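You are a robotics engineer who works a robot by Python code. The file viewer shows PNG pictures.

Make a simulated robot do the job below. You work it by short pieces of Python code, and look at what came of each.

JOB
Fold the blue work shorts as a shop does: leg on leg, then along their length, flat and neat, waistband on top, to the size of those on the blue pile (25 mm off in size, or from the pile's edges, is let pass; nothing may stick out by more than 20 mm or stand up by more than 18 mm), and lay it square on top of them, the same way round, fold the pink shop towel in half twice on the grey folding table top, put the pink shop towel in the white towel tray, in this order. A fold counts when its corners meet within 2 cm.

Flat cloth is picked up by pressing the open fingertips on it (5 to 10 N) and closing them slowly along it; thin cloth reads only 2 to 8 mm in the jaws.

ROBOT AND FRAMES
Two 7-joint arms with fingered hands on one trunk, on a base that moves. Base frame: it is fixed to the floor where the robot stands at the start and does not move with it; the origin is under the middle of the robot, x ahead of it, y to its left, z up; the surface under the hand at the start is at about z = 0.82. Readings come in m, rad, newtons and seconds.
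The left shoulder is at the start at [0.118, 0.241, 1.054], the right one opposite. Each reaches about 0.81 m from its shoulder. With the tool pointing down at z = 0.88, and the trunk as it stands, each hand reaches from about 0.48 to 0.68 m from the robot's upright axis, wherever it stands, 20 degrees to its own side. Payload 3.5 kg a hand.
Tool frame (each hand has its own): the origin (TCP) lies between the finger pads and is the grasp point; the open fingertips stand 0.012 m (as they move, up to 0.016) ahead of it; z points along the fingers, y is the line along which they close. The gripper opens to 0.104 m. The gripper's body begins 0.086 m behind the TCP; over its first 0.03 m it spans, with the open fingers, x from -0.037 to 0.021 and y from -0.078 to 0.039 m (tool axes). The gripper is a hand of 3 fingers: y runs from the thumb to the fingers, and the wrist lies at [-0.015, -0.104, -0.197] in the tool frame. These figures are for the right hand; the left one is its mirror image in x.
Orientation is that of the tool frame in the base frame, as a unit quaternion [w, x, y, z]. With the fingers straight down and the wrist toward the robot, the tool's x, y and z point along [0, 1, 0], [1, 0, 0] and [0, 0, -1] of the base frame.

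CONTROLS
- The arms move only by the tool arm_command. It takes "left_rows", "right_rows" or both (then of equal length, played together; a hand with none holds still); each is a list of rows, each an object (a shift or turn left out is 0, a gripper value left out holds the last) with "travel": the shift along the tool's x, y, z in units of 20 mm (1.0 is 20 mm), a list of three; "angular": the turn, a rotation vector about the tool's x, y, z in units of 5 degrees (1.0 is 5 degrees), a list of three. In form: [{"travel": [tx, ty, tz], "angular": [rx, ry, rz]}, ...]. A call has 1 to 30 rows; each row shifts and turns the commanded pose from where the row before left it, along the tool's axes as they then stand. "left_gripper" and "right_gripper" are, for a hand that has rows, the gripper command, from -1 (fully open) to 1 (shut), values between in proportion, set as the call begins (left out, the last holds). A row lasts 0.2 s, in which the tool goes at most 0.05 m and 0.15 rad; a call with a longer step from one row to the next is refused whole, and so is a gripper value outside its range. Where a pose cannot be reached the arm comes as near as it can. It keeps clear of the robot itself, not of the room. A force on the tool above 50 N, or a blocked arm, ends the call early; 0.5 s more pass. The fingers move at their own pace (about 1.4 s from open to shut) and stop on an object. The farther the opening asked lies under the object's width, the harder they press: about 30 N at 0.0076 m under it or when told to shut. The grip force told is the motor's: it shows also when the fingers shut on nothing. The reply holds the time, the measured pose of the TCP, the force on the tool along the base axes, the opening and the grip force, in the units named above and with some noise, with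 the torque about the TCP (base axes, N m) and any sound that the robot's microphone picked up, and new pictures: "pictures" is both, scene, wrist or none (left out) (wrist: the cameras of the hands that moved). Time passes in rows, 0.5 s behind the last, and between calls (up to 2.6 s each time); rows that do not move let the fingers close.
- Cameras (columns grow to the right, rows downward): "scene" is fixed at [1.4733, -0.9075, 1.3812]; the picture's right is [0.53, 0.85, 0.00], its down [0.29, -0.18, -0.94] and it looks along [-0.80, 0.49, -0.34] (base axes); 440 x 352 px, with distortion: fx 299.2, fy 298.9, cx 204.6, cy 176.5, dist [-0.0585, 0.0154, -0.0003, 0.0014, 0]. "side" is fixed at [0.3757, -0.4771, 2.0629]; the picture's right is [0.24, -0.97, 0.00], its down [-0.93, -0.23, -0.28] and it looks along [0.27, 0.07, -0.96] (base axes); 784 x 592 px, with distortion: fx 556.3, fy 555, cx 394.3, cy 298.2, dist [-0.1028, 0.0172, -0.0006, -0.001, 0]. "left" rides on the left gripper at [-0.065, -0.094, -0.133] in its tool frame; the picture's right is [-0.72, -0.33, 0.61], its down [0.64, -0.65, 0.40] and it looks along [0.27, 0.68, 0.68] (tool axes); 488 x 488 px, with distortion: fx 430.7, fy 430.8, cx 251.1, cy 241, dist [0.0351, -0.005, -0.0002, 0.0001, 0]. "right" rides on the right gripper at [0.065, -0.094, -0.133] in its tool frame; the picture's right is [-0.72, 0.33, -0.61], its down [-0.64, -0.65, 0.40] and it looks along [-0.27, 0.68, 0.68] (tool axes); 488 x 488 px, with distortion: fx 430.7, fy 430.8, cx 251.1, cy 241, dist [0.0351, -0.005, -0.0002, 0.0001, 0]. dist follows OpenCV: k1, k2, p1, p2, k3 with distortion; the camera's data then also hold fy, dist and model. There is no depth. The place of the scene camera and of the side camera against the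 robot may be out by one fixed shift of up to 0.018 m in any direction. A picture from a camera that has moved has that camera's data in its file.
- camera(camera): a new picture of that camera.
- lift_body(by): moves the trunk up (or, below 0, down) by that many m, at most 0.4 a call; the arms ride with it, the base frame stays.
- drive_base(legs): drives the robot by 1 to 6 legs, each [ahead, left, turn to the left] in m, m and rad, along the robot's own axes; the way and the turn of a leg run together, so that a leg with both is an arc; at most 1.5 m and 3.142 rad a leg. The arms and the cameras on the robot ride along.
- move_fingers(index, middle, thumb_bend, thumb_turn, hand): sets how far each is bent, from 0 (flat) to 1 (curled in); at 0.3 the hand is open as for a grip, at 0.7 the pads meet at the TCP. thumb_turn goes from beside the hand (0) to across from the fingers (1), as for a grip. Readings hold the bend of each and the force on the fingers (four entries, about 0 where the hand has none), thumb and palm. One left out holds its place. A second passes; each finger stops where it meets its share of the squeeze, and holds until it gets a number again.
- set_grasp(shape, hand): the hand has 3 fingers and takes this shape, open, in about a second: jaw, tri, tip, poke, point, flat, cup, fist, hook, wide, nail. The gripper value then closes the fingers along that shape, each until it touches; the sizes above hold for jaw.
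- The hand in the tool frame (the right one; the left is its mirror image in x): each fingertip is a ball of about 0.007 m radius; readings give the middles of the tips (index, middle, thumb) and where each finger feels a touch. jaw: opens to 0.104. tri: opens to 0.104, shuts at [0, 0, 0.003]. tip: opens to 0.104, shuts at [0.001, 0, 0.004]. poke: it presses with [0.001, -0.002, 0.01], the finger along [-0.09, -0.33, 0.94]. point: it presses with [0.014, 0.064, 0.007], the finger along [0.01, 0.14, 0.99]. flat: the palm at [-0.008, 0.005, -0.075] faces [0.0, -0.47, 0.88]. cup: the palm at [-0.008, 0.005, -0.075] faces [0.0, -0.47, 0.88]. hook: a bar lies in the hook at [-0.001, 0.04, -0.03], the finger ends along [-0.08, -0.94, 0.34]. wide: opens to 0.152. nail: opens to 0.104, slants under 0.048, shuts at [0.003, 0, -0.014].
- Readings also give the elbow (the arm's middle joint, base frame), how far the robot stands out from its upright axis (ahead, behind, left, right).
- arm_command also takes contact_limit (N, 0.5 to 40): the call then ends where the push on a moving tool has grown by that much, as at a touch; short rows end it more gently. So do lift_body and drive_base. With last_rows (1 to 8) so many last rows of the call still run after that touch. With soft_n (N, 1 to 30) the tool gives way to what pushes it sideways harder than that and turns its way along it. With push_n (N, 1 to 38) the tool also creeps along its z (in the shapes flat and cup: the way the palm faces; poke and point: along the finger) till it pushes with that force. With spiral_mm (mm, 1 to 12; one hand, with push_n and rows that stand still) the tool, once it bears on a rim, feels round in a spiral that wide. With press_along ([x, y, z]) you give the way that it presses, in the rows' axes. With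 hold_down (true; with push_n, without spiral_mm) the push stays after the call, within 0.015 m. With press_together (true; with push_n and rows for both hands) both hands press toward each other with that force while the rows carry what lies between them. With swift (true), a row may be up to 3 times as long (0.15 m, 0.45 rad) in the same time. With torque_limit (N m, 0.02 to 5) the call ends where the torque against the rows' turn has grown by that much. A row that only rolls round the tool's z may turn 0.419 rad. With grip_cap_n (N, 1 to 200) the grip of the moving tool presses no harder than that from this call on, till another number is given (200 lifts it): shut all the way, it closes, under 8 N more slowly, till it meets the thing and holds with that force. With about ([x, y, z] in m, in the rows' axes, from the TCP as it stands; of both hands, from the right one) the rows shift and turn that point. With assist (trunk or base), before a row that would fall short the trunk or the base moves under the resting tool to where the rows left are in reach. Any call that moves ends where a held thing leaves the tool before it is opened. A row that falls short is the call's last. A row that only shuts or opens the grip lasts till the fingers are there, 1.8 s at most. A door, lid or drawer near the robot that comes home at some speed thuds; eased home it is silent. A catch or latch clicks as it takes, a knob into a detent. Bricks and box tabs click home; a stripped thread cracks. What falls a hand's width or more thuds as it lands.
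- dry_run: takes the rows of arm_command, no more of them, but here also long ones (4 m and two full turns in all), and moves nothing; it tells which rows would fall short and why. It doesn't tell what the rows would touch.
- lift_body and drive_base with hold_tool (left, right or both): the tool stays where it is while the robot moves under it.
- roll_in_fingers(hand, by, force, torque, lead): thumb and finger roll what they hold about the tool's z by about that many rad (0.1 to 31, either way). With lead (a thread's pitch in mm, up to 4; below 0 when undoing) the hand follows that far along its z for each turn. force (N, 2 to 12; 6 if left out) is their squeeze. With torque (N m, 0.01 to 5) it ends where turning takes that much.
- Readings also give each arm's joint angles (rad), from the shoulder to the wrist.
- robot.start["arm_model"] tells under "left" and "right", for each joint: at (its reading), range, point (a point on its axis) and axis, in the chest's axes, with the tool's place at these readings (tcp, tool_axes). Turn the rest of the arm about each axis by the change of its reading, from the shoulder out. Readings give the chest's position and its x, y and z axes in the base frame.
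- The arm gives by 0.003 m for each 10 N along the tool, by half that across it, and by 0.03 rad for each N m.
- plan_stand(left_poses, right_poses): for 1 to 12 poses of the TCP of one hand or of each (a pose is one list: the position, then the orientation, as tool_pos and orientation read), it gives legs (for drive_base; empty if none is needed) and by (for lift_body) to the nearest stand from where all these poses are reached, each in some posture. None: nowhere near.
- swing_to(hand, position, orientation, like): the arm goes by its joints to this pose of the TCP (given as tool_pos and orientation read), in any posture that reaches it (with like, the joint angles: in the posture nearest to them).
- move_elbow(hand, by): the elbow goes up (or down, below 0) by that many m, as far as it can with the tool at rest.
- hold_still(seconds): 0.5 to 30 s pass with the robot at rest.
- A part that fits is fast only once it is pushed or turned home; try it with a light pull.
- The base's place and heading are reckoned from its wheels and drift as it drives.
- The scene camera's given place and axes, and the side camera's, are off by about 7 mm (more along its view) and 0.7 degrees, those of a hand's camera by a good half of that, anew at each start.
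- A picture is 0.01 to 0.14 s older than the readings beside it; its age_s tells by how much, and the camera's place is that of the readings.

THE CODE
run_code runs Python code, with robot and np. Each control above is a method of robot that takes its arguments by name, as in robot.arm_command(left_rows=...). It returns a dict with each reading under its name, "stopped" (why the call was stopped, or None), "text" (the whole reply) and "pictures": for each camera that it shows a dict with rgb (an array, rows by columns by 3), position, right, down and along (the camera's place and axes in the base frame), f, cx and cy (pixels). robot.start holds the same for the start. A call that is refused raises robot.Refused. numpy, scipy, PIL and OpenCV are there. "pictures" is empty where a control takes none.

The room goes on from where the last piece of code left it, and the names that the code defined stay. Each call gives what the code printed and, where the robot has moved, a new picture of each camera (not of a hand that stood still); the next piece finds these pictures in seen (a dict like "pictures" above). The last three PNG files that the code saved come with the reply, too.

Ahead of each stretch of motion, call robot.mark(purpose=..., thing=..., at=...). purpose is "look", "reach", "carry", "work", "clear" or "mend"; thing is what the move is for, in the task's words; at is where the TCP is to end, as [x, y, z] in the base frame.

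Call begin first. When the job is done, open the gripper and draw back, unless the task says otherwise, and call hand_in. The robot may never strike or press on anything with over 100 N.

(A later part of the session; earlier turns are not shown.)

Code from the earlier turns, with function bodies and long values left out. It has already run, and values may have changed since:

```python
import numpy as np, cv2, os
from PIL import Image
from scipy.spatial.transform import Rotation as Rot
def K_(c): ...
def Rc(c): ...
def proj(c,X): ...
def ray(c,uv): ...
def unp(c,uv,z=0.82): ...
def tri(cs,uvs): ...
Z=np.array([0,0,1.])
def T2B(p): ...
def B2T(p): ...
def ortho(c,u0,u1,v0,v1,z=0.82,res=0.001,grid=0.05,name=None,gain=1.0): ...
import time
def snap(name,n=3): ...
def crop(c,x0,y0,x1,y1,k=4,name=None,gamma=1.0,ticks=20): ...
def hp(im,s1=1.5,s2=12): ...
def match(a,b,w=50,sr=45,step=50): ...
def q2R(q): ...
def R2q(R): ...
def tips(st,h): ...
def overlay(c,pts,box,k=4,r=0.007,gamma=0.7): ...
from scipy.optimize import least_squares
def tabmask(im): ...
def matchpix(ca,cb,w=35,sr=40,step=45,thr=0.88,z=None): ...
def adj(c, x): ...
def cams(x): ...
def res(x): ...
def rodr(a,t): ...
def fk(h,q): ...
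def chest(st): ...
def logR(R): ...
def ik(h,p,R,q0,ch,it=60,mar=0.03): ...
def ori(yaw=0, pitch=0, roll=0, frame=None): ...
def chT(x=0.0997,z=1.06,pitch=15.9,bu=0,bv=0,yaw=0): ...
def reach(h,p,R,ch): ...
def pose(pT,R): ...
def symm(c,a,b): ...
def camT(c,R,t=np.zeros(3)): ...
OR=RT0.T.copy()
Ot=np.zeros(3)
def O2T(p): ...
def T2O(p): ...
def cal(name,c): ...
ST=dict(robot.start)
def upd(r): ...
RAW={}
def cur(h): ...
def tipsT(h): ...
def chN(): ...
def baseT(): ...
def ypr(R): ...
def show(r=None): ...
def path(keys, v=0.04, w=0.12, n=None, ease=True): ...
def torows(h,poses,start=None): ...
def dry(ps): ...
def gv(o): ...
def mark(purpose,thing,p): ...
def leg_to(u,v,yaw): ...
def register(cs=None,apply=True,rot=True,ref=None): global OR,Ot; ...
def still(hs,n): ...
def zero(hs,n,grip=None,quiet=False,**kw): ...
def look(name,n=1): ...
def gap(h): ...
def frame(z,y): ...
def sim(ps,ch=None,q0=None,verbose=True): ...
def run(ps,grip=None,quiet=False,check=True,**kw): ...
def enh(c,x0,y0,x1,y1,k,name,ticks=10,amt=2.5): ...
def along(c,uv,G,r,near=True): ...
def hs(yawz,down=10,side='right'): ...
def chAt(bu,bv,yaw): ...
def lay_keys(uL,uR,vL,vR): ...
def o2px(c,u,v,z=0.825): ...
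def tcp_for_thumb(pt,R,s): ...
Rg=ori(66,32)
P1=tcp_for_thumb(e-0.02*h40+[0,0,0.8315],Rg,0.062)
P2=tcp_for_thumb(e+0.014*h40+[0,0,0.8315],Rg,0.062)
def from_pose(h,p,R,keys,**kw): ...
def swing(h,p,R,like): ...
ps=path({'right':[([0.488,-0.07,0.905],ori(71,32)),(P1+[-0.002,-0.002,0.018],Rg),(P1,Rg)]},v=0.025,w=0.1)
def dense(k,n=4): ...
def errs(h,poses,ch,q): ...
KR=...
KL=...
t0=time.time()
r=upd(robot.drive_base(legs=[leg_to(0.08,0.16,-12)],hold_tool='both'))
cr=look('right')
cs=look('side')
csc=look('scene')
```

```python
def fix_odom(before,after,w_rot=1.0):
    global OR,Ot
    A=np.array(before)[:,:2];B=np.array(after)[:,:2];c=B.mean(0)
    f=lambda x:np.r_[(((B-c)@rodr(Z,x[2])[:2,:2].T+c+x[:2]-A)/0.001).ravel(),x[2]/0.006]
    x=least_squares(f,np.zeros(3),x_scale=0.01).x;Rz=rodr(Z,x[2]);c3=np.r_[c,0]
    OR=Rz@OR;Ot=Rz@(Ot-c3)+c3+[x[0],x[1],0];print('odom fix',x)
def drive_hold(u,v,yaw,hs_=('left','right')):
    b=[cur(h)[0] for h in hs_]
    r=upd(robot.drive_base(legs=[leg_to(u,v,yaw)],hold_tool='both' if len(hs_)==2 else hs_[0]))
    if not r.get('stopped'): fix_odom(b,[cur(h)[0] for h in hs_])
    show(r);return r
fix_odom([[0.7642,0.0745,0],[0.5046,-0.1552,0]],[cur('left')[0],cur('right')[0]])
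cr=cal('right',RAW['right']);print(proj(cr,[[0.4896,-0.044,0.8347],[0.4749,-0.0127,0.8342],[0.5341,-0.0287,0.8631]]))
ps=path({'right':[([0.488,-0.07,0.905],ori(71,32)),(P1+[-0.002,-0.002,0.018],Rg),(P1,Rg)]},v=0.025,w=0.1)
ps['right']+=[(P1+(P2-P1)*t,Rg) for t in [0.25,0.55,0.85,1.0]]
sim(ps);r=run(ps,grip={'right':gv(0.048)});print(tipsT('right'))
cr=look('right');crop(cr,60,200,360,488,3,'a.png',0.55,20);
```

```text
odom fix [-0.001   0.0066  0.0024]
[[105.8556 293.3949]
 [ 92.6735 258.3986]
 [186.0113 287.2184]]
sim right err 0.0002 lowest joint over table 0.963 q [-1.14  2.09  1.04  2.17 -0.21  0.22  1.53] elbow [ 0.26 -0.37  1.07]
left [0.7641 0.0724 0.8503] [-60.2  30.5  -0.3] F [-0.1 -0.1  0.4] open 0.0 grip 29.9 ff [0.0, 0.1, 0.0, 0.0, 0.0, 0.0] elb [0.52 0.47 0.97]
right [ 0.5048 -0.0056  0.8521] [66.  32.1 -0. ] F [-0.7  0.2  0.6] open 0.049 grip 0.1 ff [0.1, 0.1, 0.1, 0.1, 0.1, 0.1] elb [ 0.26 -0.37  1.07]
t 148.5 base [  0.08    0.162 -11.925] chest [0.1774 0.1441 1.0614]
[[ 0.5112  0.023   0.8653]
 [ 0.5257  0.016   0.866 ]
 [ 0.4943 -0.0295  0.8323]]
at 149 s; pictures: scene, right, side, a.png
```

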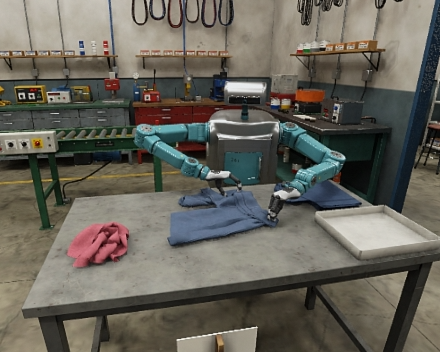

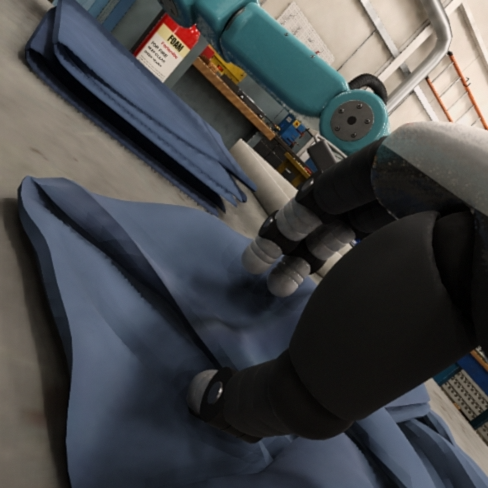

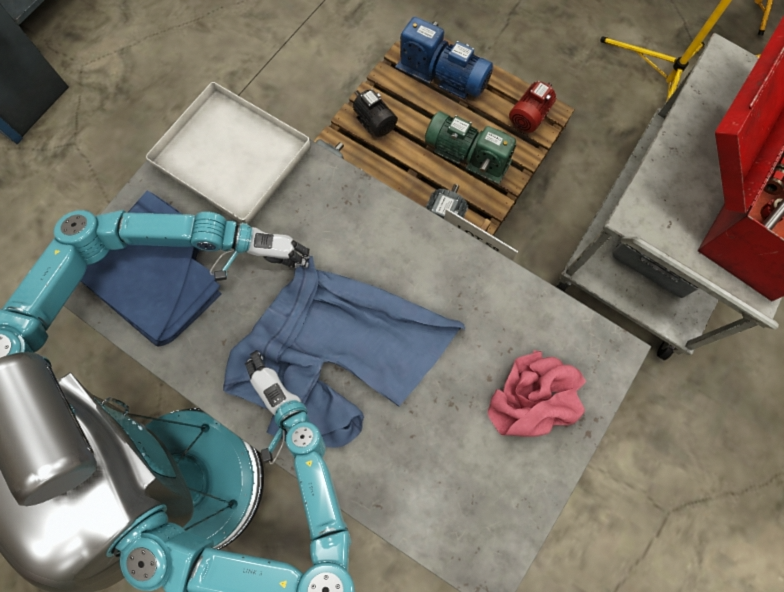

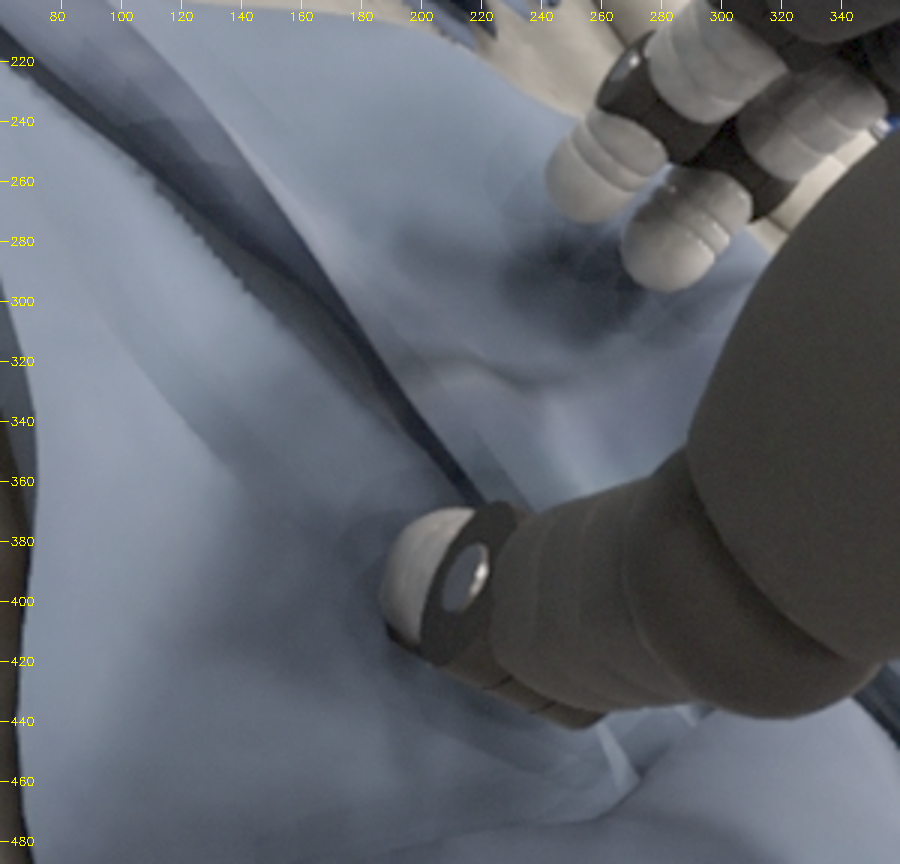

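```python
for z in [0.828,0.835,0.842]: print(unp(cr,[(160,280),(188,318),(220,365),(240,395),(235,327),(272,458)],z))
cs=look('side');ortho(cs,0.36,0.62,-0.2,0.12,z=0.835,res=0.0003,name='b.png',gain=1.4,grid=0.02);print(proj(cr,tipsT('right')))
```

```text
[[ 0.4885  0.0318  0.828 ]
 [ 0.4999  0.0131  0.828 ]
 [ 0.5111 -0.0089  0.828 ]
 [ 0.5174 -0.0217  0.828 ]
 [ 0.5356  0.0237  0.828 ]
 [ 0.5227 -0.047   0.828 ]]
[[ 0.4796  0.019   0.835 ]
 [ 0.49    0.0019  0.835 ]
 [ 0.5003 -0.0182  0.835 ]
 [ 0.506  -0.0299  0.835 ]
 [ 0.5227  0.0116  0.835 ]
 [ 0.5109 -0.053   0.835 ]]
[[ 0.4708  0.0062  0.842 ]
 [ 0.4802 -0.0093  0.842 ]
 [ 0.4895 -0.0275  0.842 ]
 [ 0.4947 -0.0381  0.842 ]
 [ 0.5097 -0.0005  0.842 ]
 [ 0.499  -0.059   0.842 ]]
[[256.6945 256.5293]
 [283.1184 278.2548]
 [212.2197 391.0353]]
at 149 s; pictures: b.png
```

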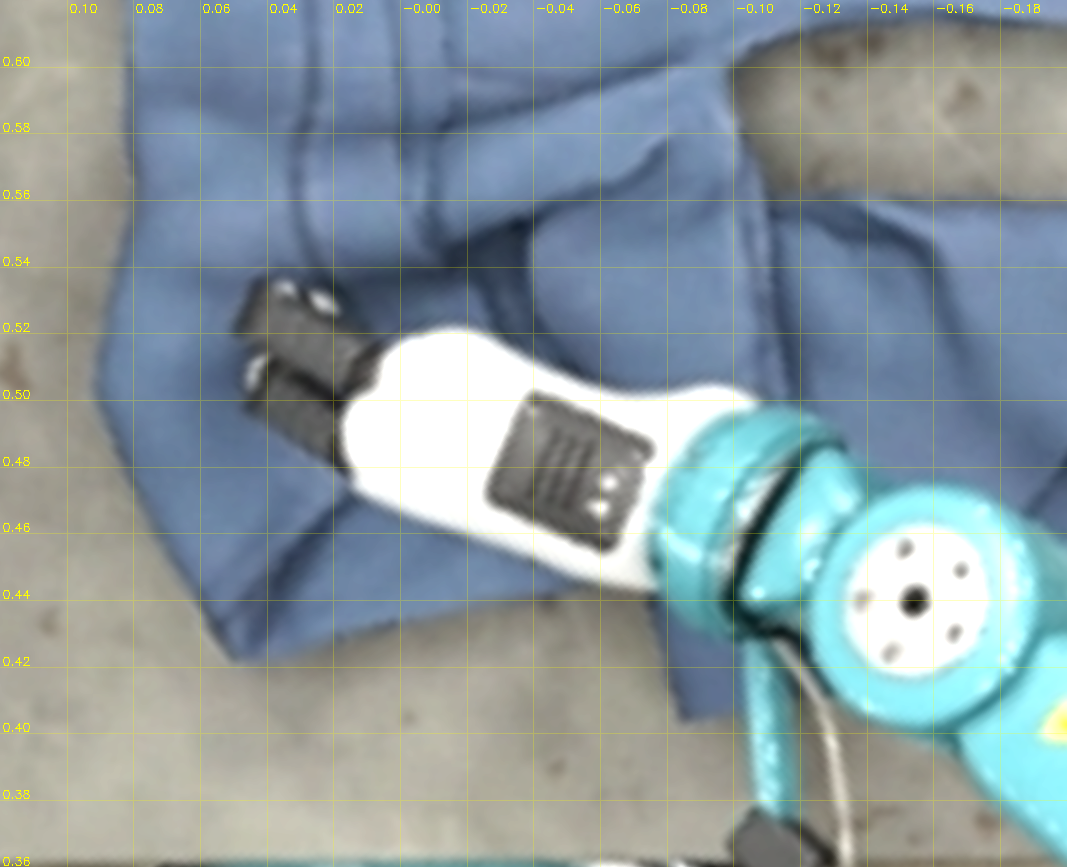

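```python
def tcp_for_fingers(pt,R,s): return np.array(pt)-R@np.array([0,s/2,0.004])
Rg=ori(50,-5);fp=np.array([0.523,0.018,0.8325])
Pa=tcp_for_fingers(fp+[0,0,0.014],ori(56,8),0.054);Pb=tcp_for_fingers(fp,Rg,0.054)
ps=path({'right':[(Pa,ori(56,8)),(Pb,Rg)]},v=0.012,w=0.11);sim(ps)
print([np.round(p+R@np.array([0,-0.028,0.004]),4) for p,R in ps['right']])
r=run(ps,grip={'right':gv(0.04)});print(tipsT('right'))
cr=look('right');crop(cr,60,200,360,488,3,'a.png',0.55,20);
```

```text
sim right err 0.0003 lowest joint over table 0.973 q [-0.71  2.56  0.85  2.2   1.47 -0.5   0.54] elbow [ 0.34 -0.29  1.19]
[array([ 0.496 , -0.0259,  0.8348]), array([ 0.4956, -0.0268,  0.8363]), array([ 0.4948, -0.0273,  0.8374]), array([ 0.4938, -0.0274,  0.8382]), array([ 0.4926, -0.0272,  0.8388]), array([ 0.491 , -0.0264,  0.8388]), array([ 0.4889, -0.0249,  0.8379]), array([ 0.4878, -0.024 ,  0.8373])]
left [0.7641 0.0726 0.8502] [-60.2  30.5  -0.3] F [-0.1  0.3  0.5] open 0.0 grip 30.3 ff [0.1, 0.1, 0.0, 0.1, 0.0, 0.0] elb [0.52 0.47 0.97]
right [ 0.506  -0.0016  0.8385] [50.2 -5.2  0.1] F [0.3 0.  1.9] open 0.0387 grip 0.0 ff [0.0, 0.0, 0.0, 0.0, 0.1, 0.1] elb [ 0.34 -0.3   1.17]
t 152.2 base [  0.08    0.162 -11.925] chest [0.1764 0.1431 1.0594]
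[[ 0.5181  0.0222  0.832 ]
 [ 0.5318  0.0116  0.8321]
 [ 0.488  -0.0237  0.8378]]
at 152 s; pictures: scene, right, side, a.png
```

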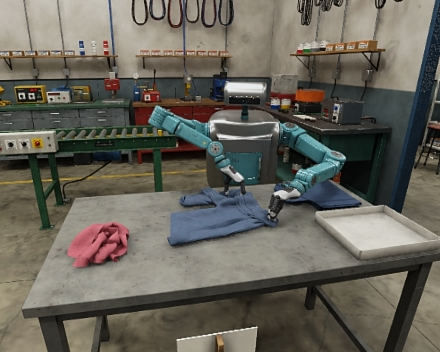

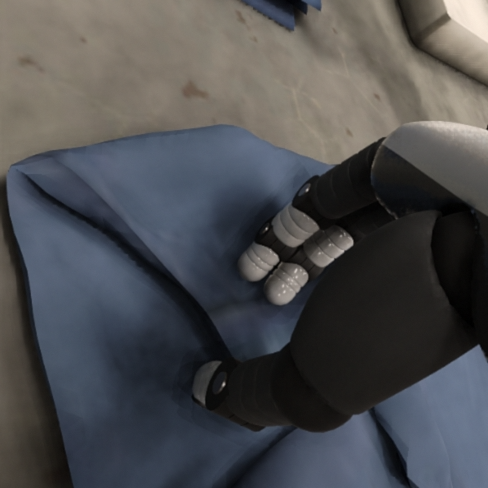

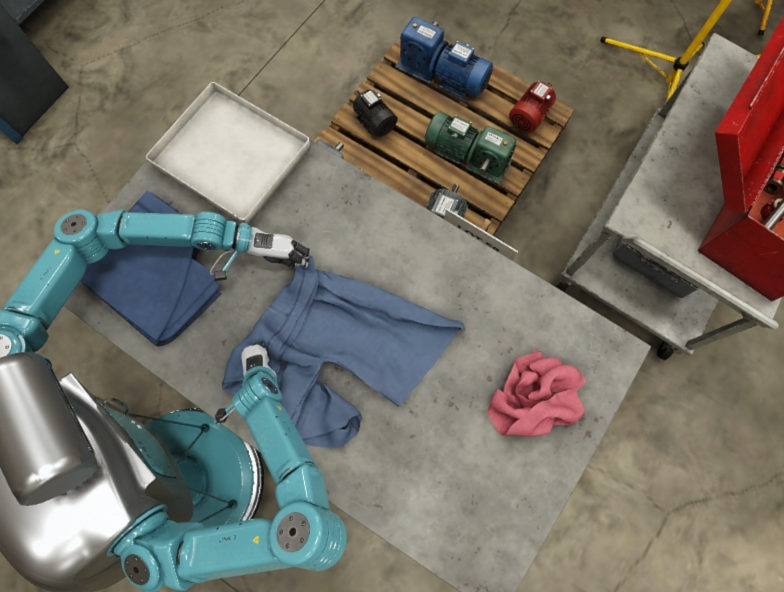

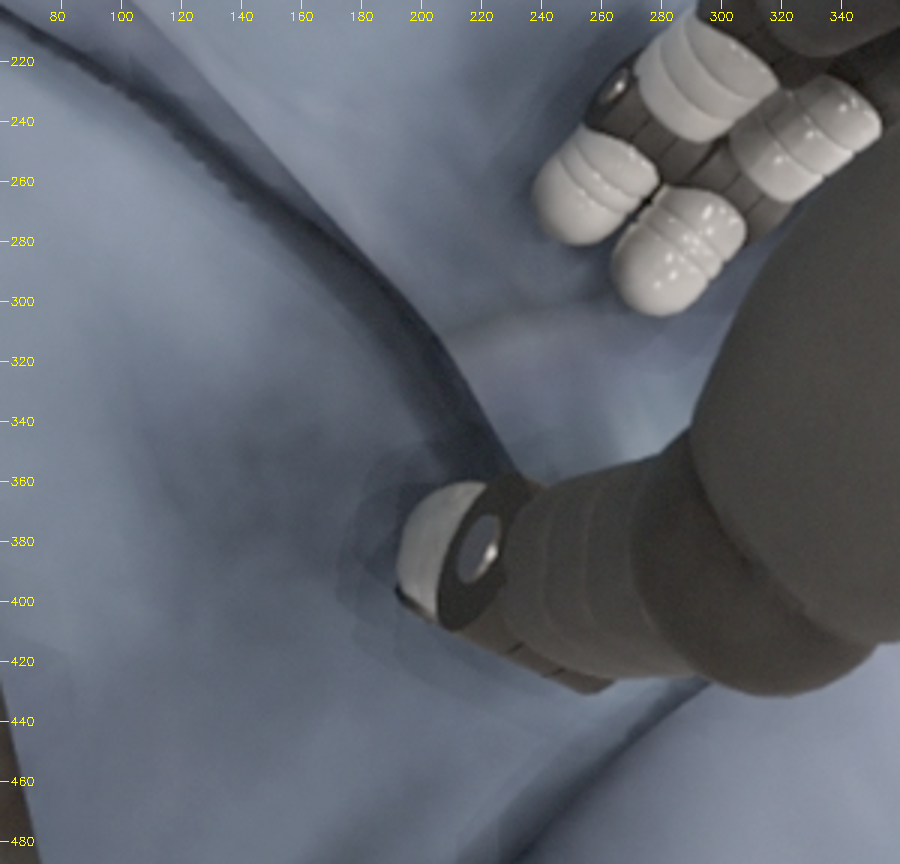

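```python
fp=tipsT('right')[:2].mean(0)+[0,0,-0.0003]
def scoop(fp,yaw,s0,s1,dz,n,extra=2):
    out=[]
    for s_ in list(np.linspace(s0,s1,n+1)[1:])+[s1]*extra:
        R=ori(yaw,-np.degrees(np.arcsin(np.clip(dz/s_,-.5,.5))));out.append((tcp_for_fingers(fp,R,s_)+R@np.array([0.0025 if True else 0,0,0]),R))
    return out
ps={'right':scoop(fp,50,0.053,0.018,0.0035,7)};sim(ps);print(ps['right'][0][0],ps['right'][-1][0])
r=run(ps,grip={'right':1});print(tipsT('right'),gap('right'))
cr=look('right');crop(cr,60,200,360,488,3,'a.png',0.55,20);
```

```text
sim right err 0.0002 lowest joint over table 1.042 q [-1.    2.56  1.23  2.07  1.51 -0.89  0.44] elbow [ 0.37 -0.29  1.12]
[0.5079 0.0004 0.8375] [0.5179 0.0123 0.8374]
left [0.7639 0.0725 0.8503] [-60.2  30.5  -0.3] F [-0.6 -0.6 -0.7] open 0.0 grip 30.0 ff [0.1, 0.1, 0.1, 0.0, 0.1, 0.0] elb [0.52 0.47 0.97]
right [0.5161 0.013  0.8372] [ 49.6 -11.1  -0.4] F [-1.1  0.3  2.4] open 0.0001 grip 29.8 ff [0.1, 0.0, 0.0, 0.0, 0.0, 0.0] elb [ 0.37 -0.29  1.12]
t 154.4 base [  0.08    0.162 -11.925] chest [0.1759 0.1444 1.0628]
[[0.5126 0.0188 0.8326]
 [0.5261 0.0062 0.8334]
 [0.5093 0.0045 0.8347]] [0.0132 0.0122]
at 155 s; pictures: scene, right, side, a.png
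```

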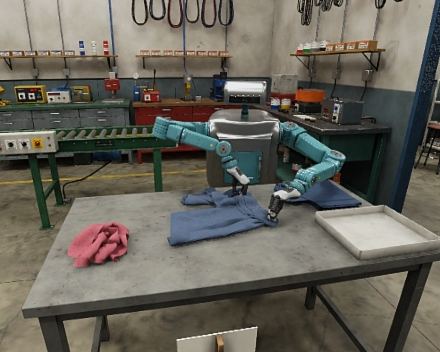

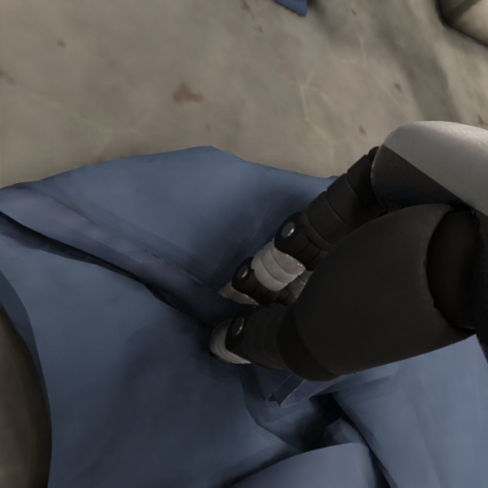

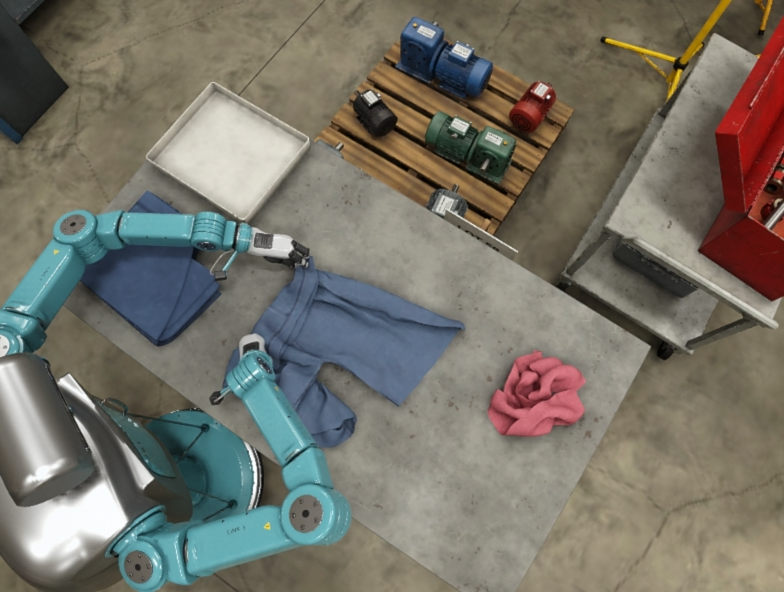

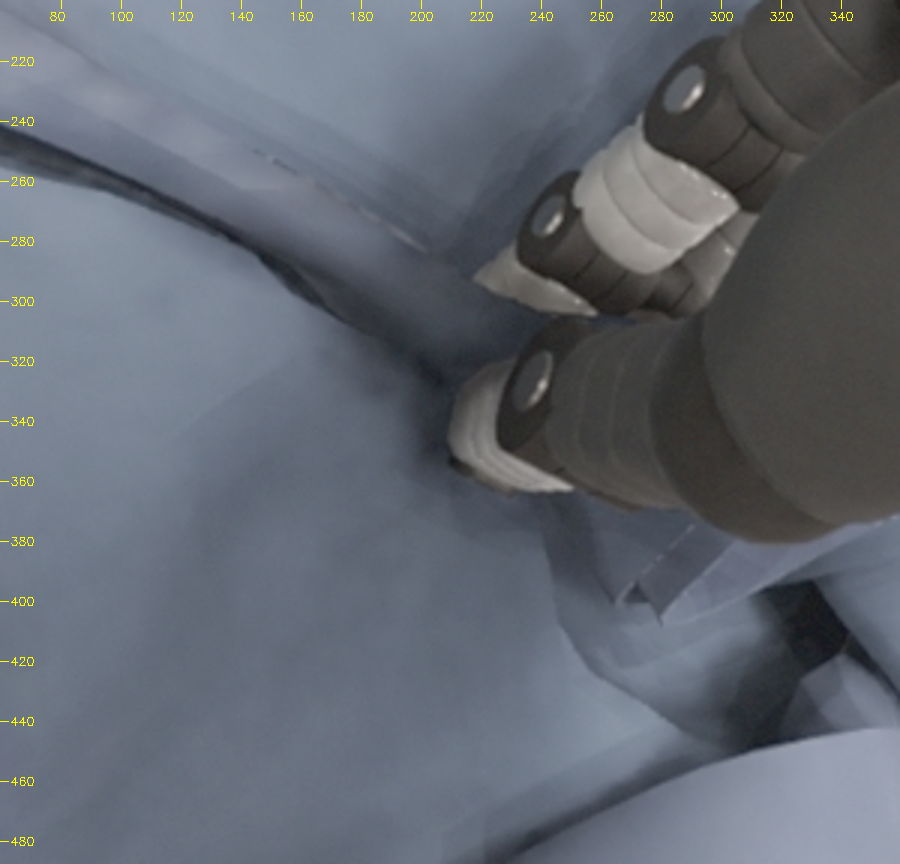

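```python
pl,Rl=cur('left');pr,Rr=cur('right')
kl=[(pl+[0,0.005,0.04],Rl),([0.772,0.095,0.98],ori(-62,28))]
kr=[(pr+[-0.008,0,0.04],ori(51,0)),([0.47,0.04,1.0],ori(55,22))]
ps=path({'left':kl,'right':kr},v=0.025,w=0.11);sim(ps)
mark('work','blue work shorts',[0.43,0.12,1.30])
r=run(ps);print(gap('left'),gap('right'))
S={k:look(k) for k in ['scene','side','right']}
crop(S['scene'],160,130,300,250,8,'b.png',0.6,10);crop(S['right'],0,0,488,488,2,'c.png',0.6);
```

```text
sim left err 0.0002 lowest joint over table 0.972 q [ 1.73  0.64 -1.23  1.46  1.56 -0.7  -0.12] elbow [0.53 0.48 1.04]
sim right err 0.0002 lowest joint over table 1.057 q [-0.85  2.15  1.46  2.44  1.51 -0.59  0.5 ] elbow [ 0.27 -0.36  1.14]
left [0.7723 0.0949 0.979 ] [-62.   27.7  -0.3] F [ 0.1 -0.2 -1.1] open 0.0 grip 30.0 ff [0.0, 0.0, 0.0, 0.1, 0.0, 0.0] elb [0.53 0.48 1.03]
right [0.4725 0.0394 1.0014] [55.1 21.9  0.2] F [ 0.5  0.6 -0.2] open 0.0001 grip 29.9 ff [0.0, 0.0, 0.0, 0.0, 0.0, 0.0] elb [ 0.26 -0.36  1.15]
t 157.2 base [  0.08    0.162 -11.925] chest [0.1767 0.1419 1.0615]
[0.0166 0.0102] [0.0136 0.0122]
at 158 s; pictures: scene, right, left, side, b.png, c.png
```

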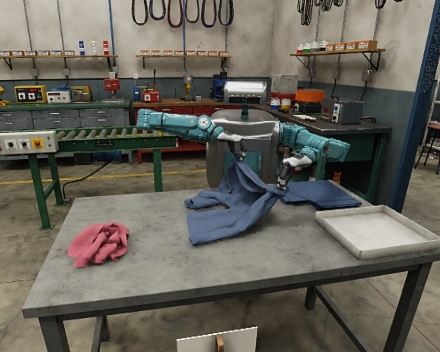

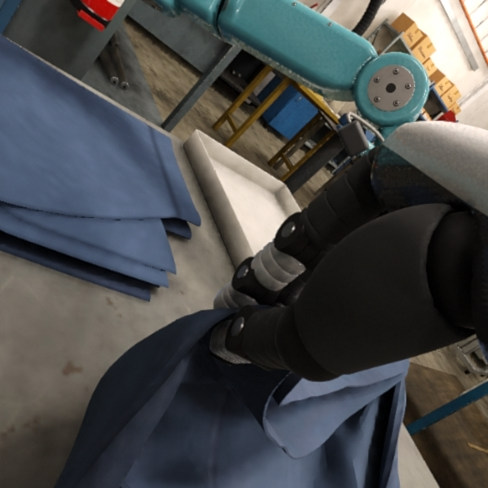

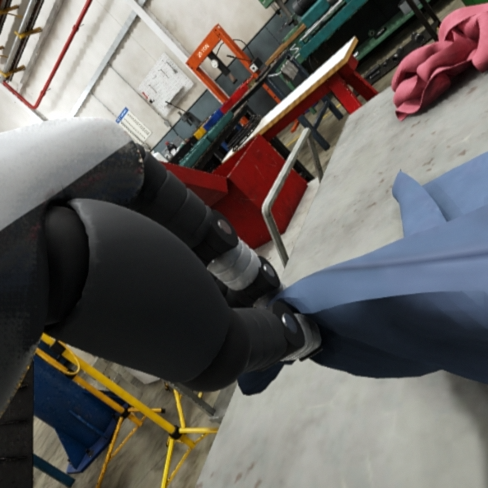

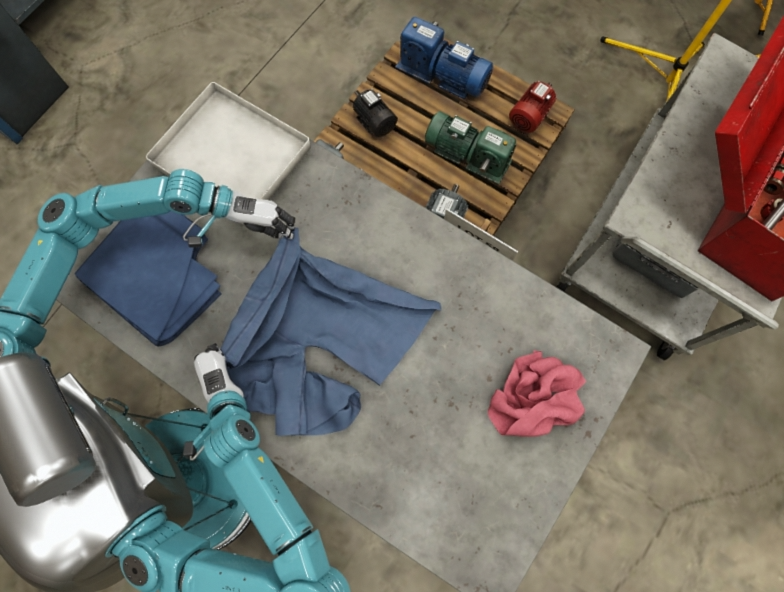

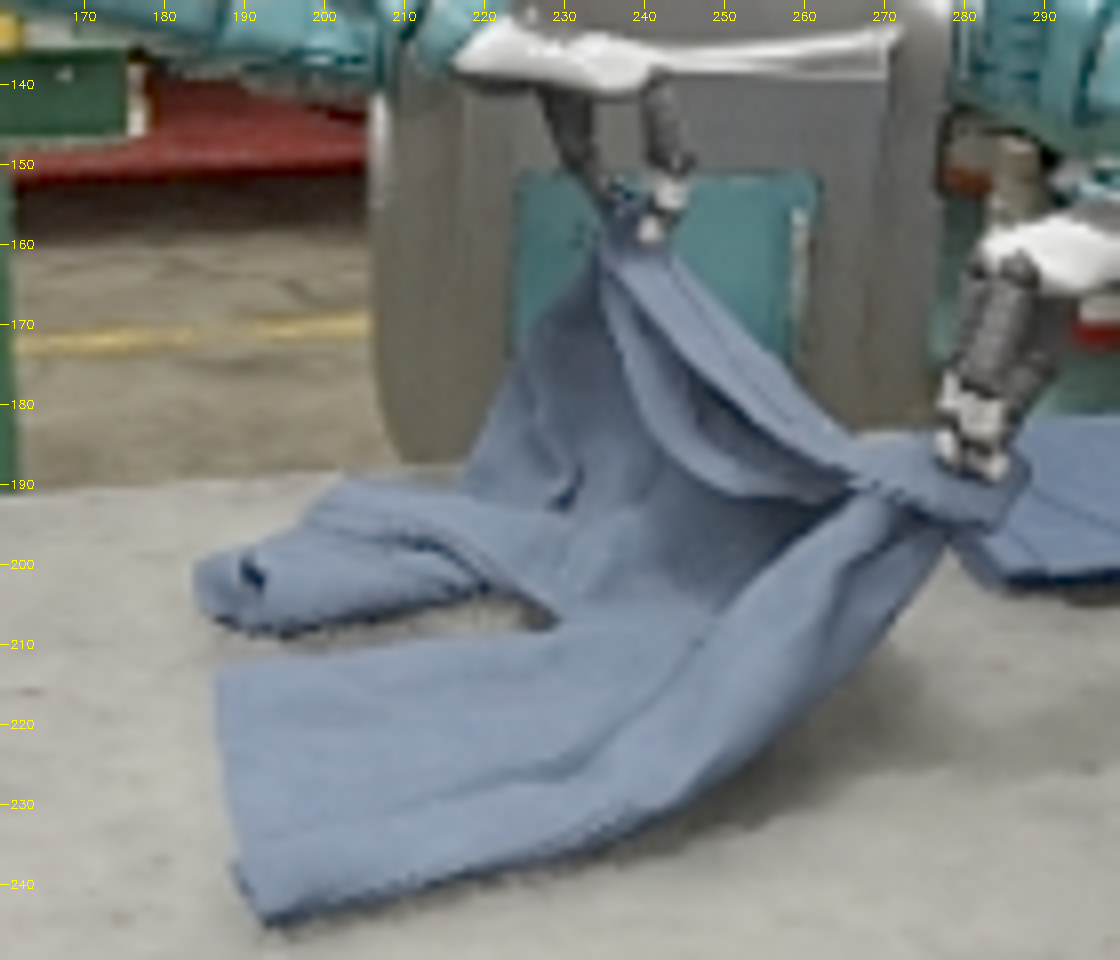

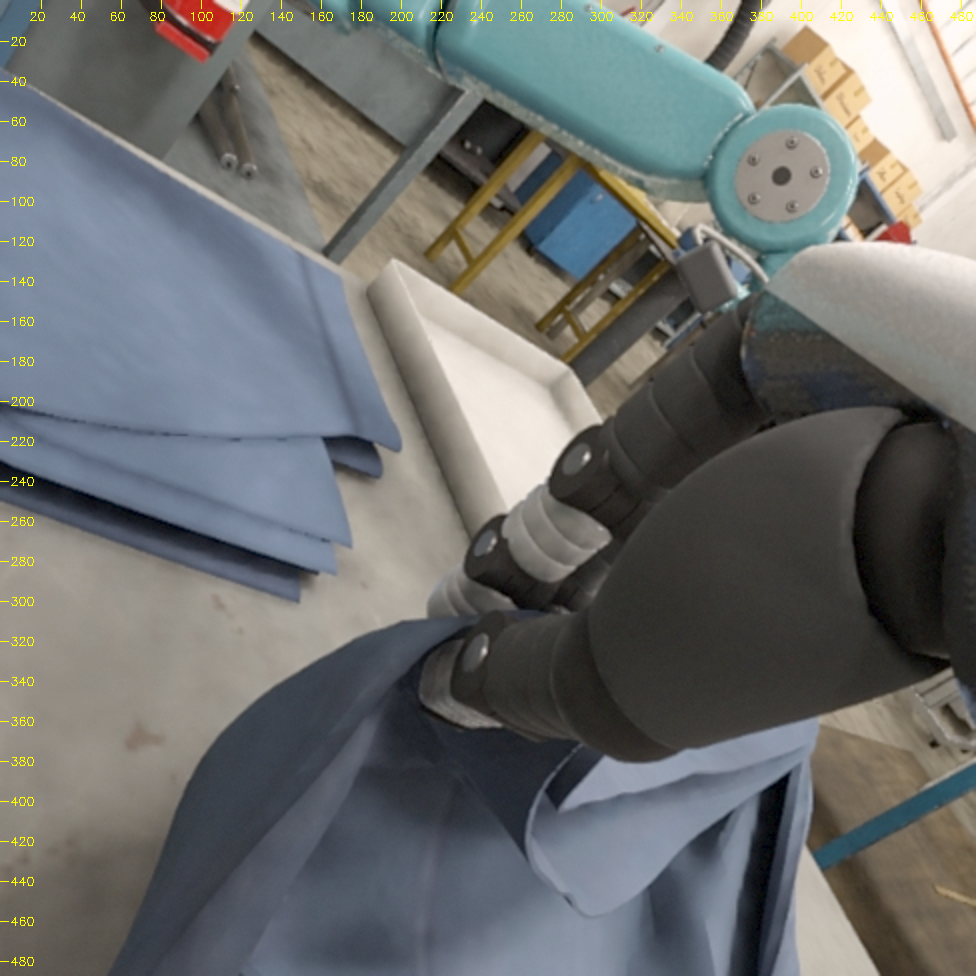

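```python
kl=[([0.775,0.11,1.15],ori(-64,24)),([0.775,0.115,1.31],ori(-66,22))]
kr=[([0.45,0.08,1.18],ori(55,33)),([0.44,0.105,1.345],ori(55,42))]
ps=path({'left':kl,'right':kr},v=0.03,w=0.11);sim(ps)
print(np.round([np.linalg.norm(a[0]-b[0]) for a,b in zip(ps['left'],ps['right'])],3))
r=run(ps);print(gap('left'),gap('right'))
r=upd(robot.hold_still(seconds=1.5));show(r)
S={k:look(k) for k in ['scene','side','right','left']}
crop(S['scene'],200,40,340,240,5,'a.png',0.6,10);crop(S['side'],60,120,330,420,4,'b.png',0.6)
Image.fromarray(np.hstack([crop(S['left'],0,0,488,488,1,None,0.6,0),crop(S['right'],0,0,488,488,1,None,0.6,0)])).save('c.png')
```

```text
sim left err 0.0408 lowest joint over table 1.04 q [ 2.43  0.19 -1.11  0.44  1.86 -1.41 -0.46] elbow [0.46 0.31 1.25]
sim right err 0.0 lowest joint over table 1.157 q [-0.38  2.46  1.84  1.78  2.11 -0.79  0.42] elbow [ 0.26 -0.29  1.26]
[0.308 0.312 0.316 0.32  0.323 0.326 0.328 0.33  0.332 0.334 0.335 0.336 0.337]
Traceback (most recent call last):
  File "code64", line 6, in <module>
    r=run(ps);print(gap('left'),gap('right'))
  File "code28", line 7, in run
    raise RuntimeError('dry run: '+d['text'])
RuntimeError: dry run: left hand would fall short: row 11, 12, 13 (row 11: the arm is stretched; short by 0.02 m and 0.0 rad; the last pose is in reach with the trunk moved by 0.2 m; with assist the robot looks for a place from which the rows are in reach)
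left fingertips at the last pose, as now bent (base frame): [[0.758, -0.168, 1.307], [0.774, -0.16, 1.307], [0.756, -0.153, 1.301]]
right fingertips at the last pose, as now bent (base frame): [[0.446, -0.051, 1.343], [0.455, -0.064, 1.342], [0.442, -0.062, 1.334]]
at 158 s; pictures: scene, side
```

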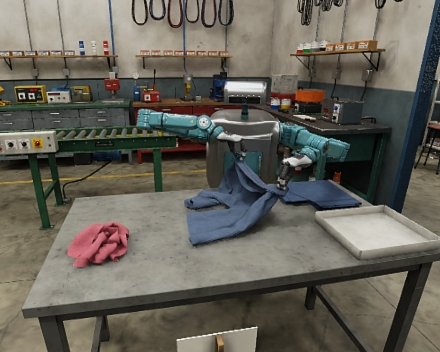

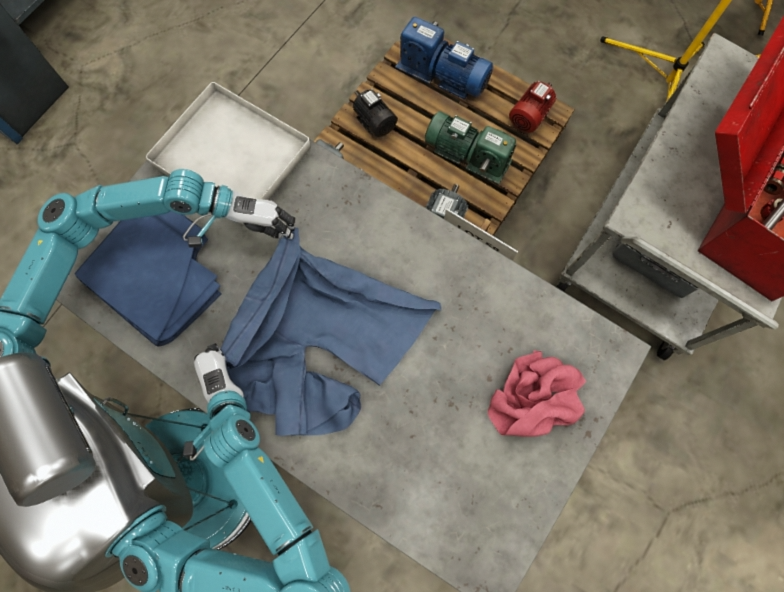

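```python
kl=[([0.772,0.11,1.14],ori(-58,30)),([0.77,0.115,1.29],ori(-52,36))]
kr=[([0.448,0.08,1.17],ori(55,33)),([0.435,0.105,1.325],ori(55,42))]
ps=path({'left':kl,'right':kr},v=0.03,w=0.11);sim(ps)
r=run(ps);print(gap('left'),gap('right'))
r=upd(robot.hold_still(seconds=1.5));show(r)
S={k:look(k) for k in ['scene','side','right','left']}
crop(S['scene'],200,40,340,240,5,'a.png',0.6,10);crop(S['side'],60,120,330,420,4,'b.png',0.6)
Image.fromarray(np.hstack([crop(S['left'],0,0,488,488,1,None,0.6,0),crop(S['right'],0,0,488,488,1,None,0.6,0)])).save('c.png')
```

```text
sim left err 0.0002 lowest joint over table 1.039 q [ 2.3   0.42 -1.09  0.99  1.61 -1.07 -0.01] elbow [0.51 0.42 1.19]
sim right err 0.0 lowest joint over table 1.156 q [-0.39  2.42  1.83  1.87  2.07 -0.74  0.47] elbow [ 0.25 -0.3   1.25]
left [0.7679 0.1153 1.2914] [-52.   36.2  -0.1] F [-5.9  0.5 -0.9] open 0.0 grip 29.9 ff [0.0, 0.0, 0.1, 0.1, 0.0, 0.0] elb [0.51 0.42 1.19]
right [0.4363 0.1031 1.3237] [55.  41.9 -0.1] F [ 5.3 -0.1 -2.8] open 0.0001 grip 30.0 ff [0.0, 0.0, 0.0, 0.0, 0.0, 0.0] elb [ 0.25 -0.3   1.25]
t 160.6 base [  0.08    0.162 -11.925] chest [0.1784 0.1429 1.0577]
[0.0166 0.0121] [0.0136 0.0121]
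left [0.7677 0.115  1.2916] [-52.   36.2  -0.1] F [-6.   0.1 -0.5] open 0.0 grip 29.8 ff [0.0, 0.1, 0.0, 0.0, 0.0, 0.1] elb [0.51 0.42 1.19]
right [0.4367 0.1037 1.3245] [55.2 42.1 -0.2] F [ 6.  -0.1 -1.7] open 0.0001 grip 30.3 ff [0.0, 0.1, 0.0, 0.1, 0.0, 0.1] elb [ 0.25 -0.3   1.25]
t 162.5 base [  0.08    0.162 -11.925] chest [0.1783 0.1429 1.0578]
at 166 s; pictures: scene, right, left, side, a.png, b.png, c.png
```

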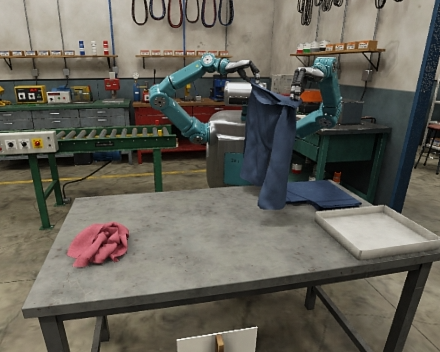

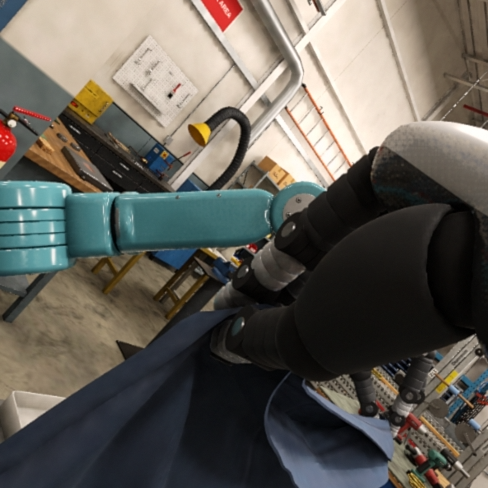

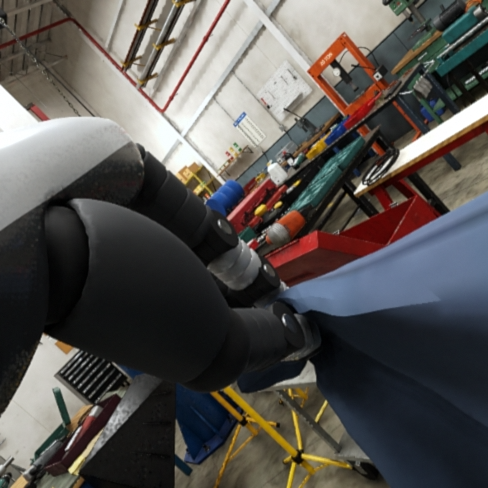

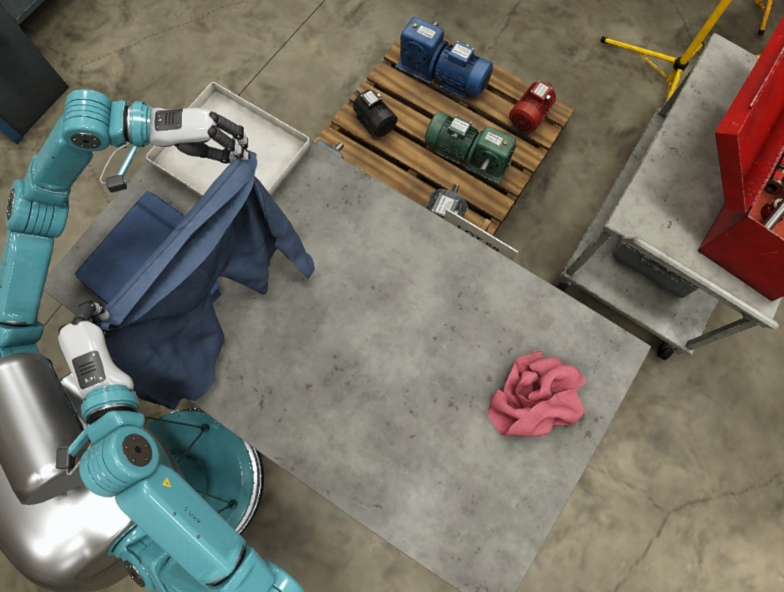

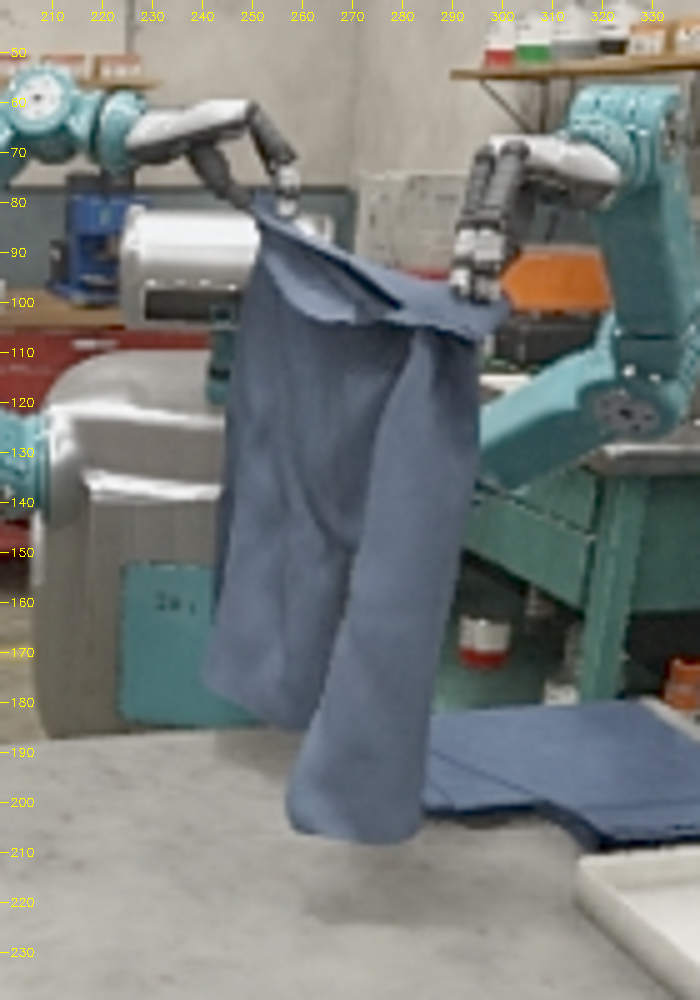

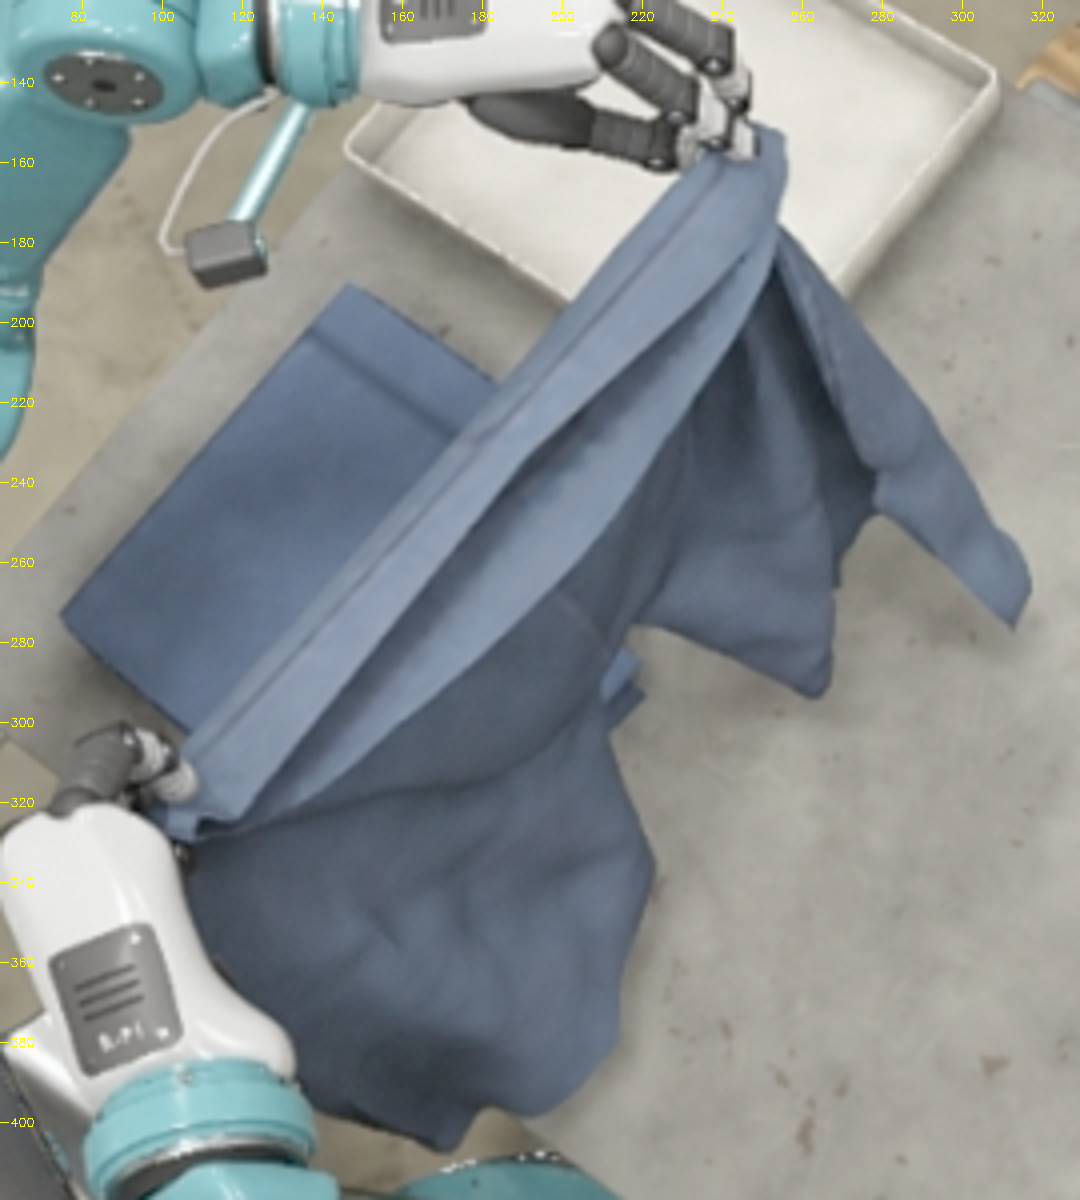

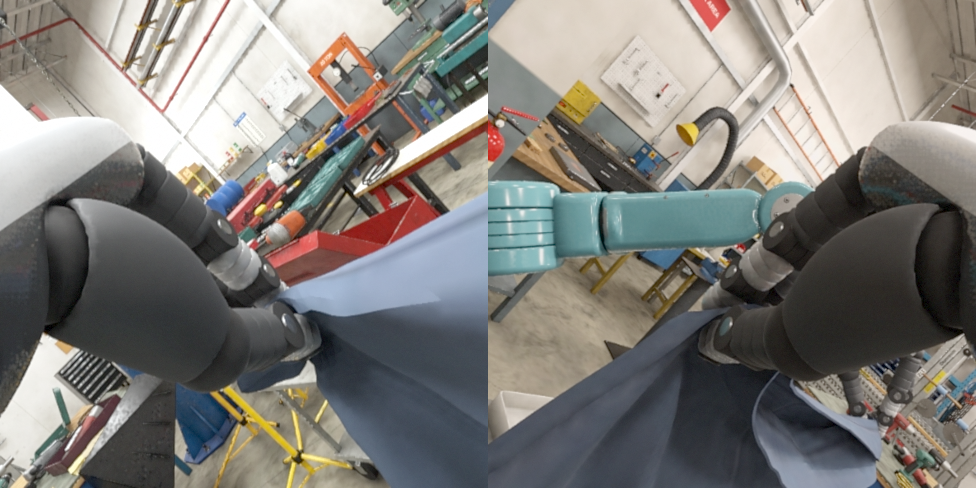

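```python
S={k:look(k) for k in ['scene','side']};S={k:look(k) for k in ['scene','side']}
enh(S['scene'],230,130,305,215,12,'a.png',10,1.8);enh(S['side'],110,200,330,420,5,'b.png',10,1.8)
for uv in [(313,276),(316,258),(277,248),(263,293),(222,275),(222,336),(213,380),(195,397),(172,406),(137,392)]:
    for z in [0.86,0.88]:
        X=unp(S['side'],uv,z)[0];print(uv,X.round(3),proj(S['scene'],X)[0].round(1),end='  |  ')
    print()
```

```text
(313, 276) [0.744 0.032 0.86 ] [258.9 213.9]  |  (313, 276) [0.741 0.026 0.88 ] [257.3 208.8]  |  
(316, 258) [0.784 0.052 0.86 ] [267.8 218.2]  |  (316, 258) [0.779 0.045 0.88 ] [266.1 213. ]  |  
(277, 248) [0.753 0.142 0.86 ] [286.9 212.4]  |  (277, 248) [0.749 0.134 0.88 ] [285.  207.4]  |  
(263, 293) [0.648 0.102 0.86 ] [266.7 201.8]  |  (263, 293) [0.646 0.095 0.88 ] [265.2 197.3]  |  
(222, 275) [0.63  0.208 0.86 ] [288.4 198. ]  |  (222, 275) [0.628 0.199 0.88 ] [286.7 193.6]  |  
(222, 336) [0.517 0.118 0.86 ] [258.9 189.5]  |  (222, 336) [0.517 0.111 0.88 ] [257.6 185.5]  |  
(213, 380) [0.429 0.074 0.86 ] [243.4 183.1]  |  (213, 380) [0.43  0.067 0.88 ] [242.3 179.4]  |  
(195, 397) [0.377 0.084 0.86 ] [242.  179.2]  |  (195, 397) [0.379 0.077 0.88 ] [241.  175.6]  |  
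(172, 406) [0.333 0.113 0.86 ] [245.  175.8]  |  (172, 406) [0.336 0.106 0.88 ] [244.  172.4]  |  
(137, 392) [0.311 0.198 0.86 ] [259.2 173.4]  |  (137, 392) [0.315 0.189 0.88 ] [258.  170.1]  |
at 166 s; pictures: a.png, b.png
```

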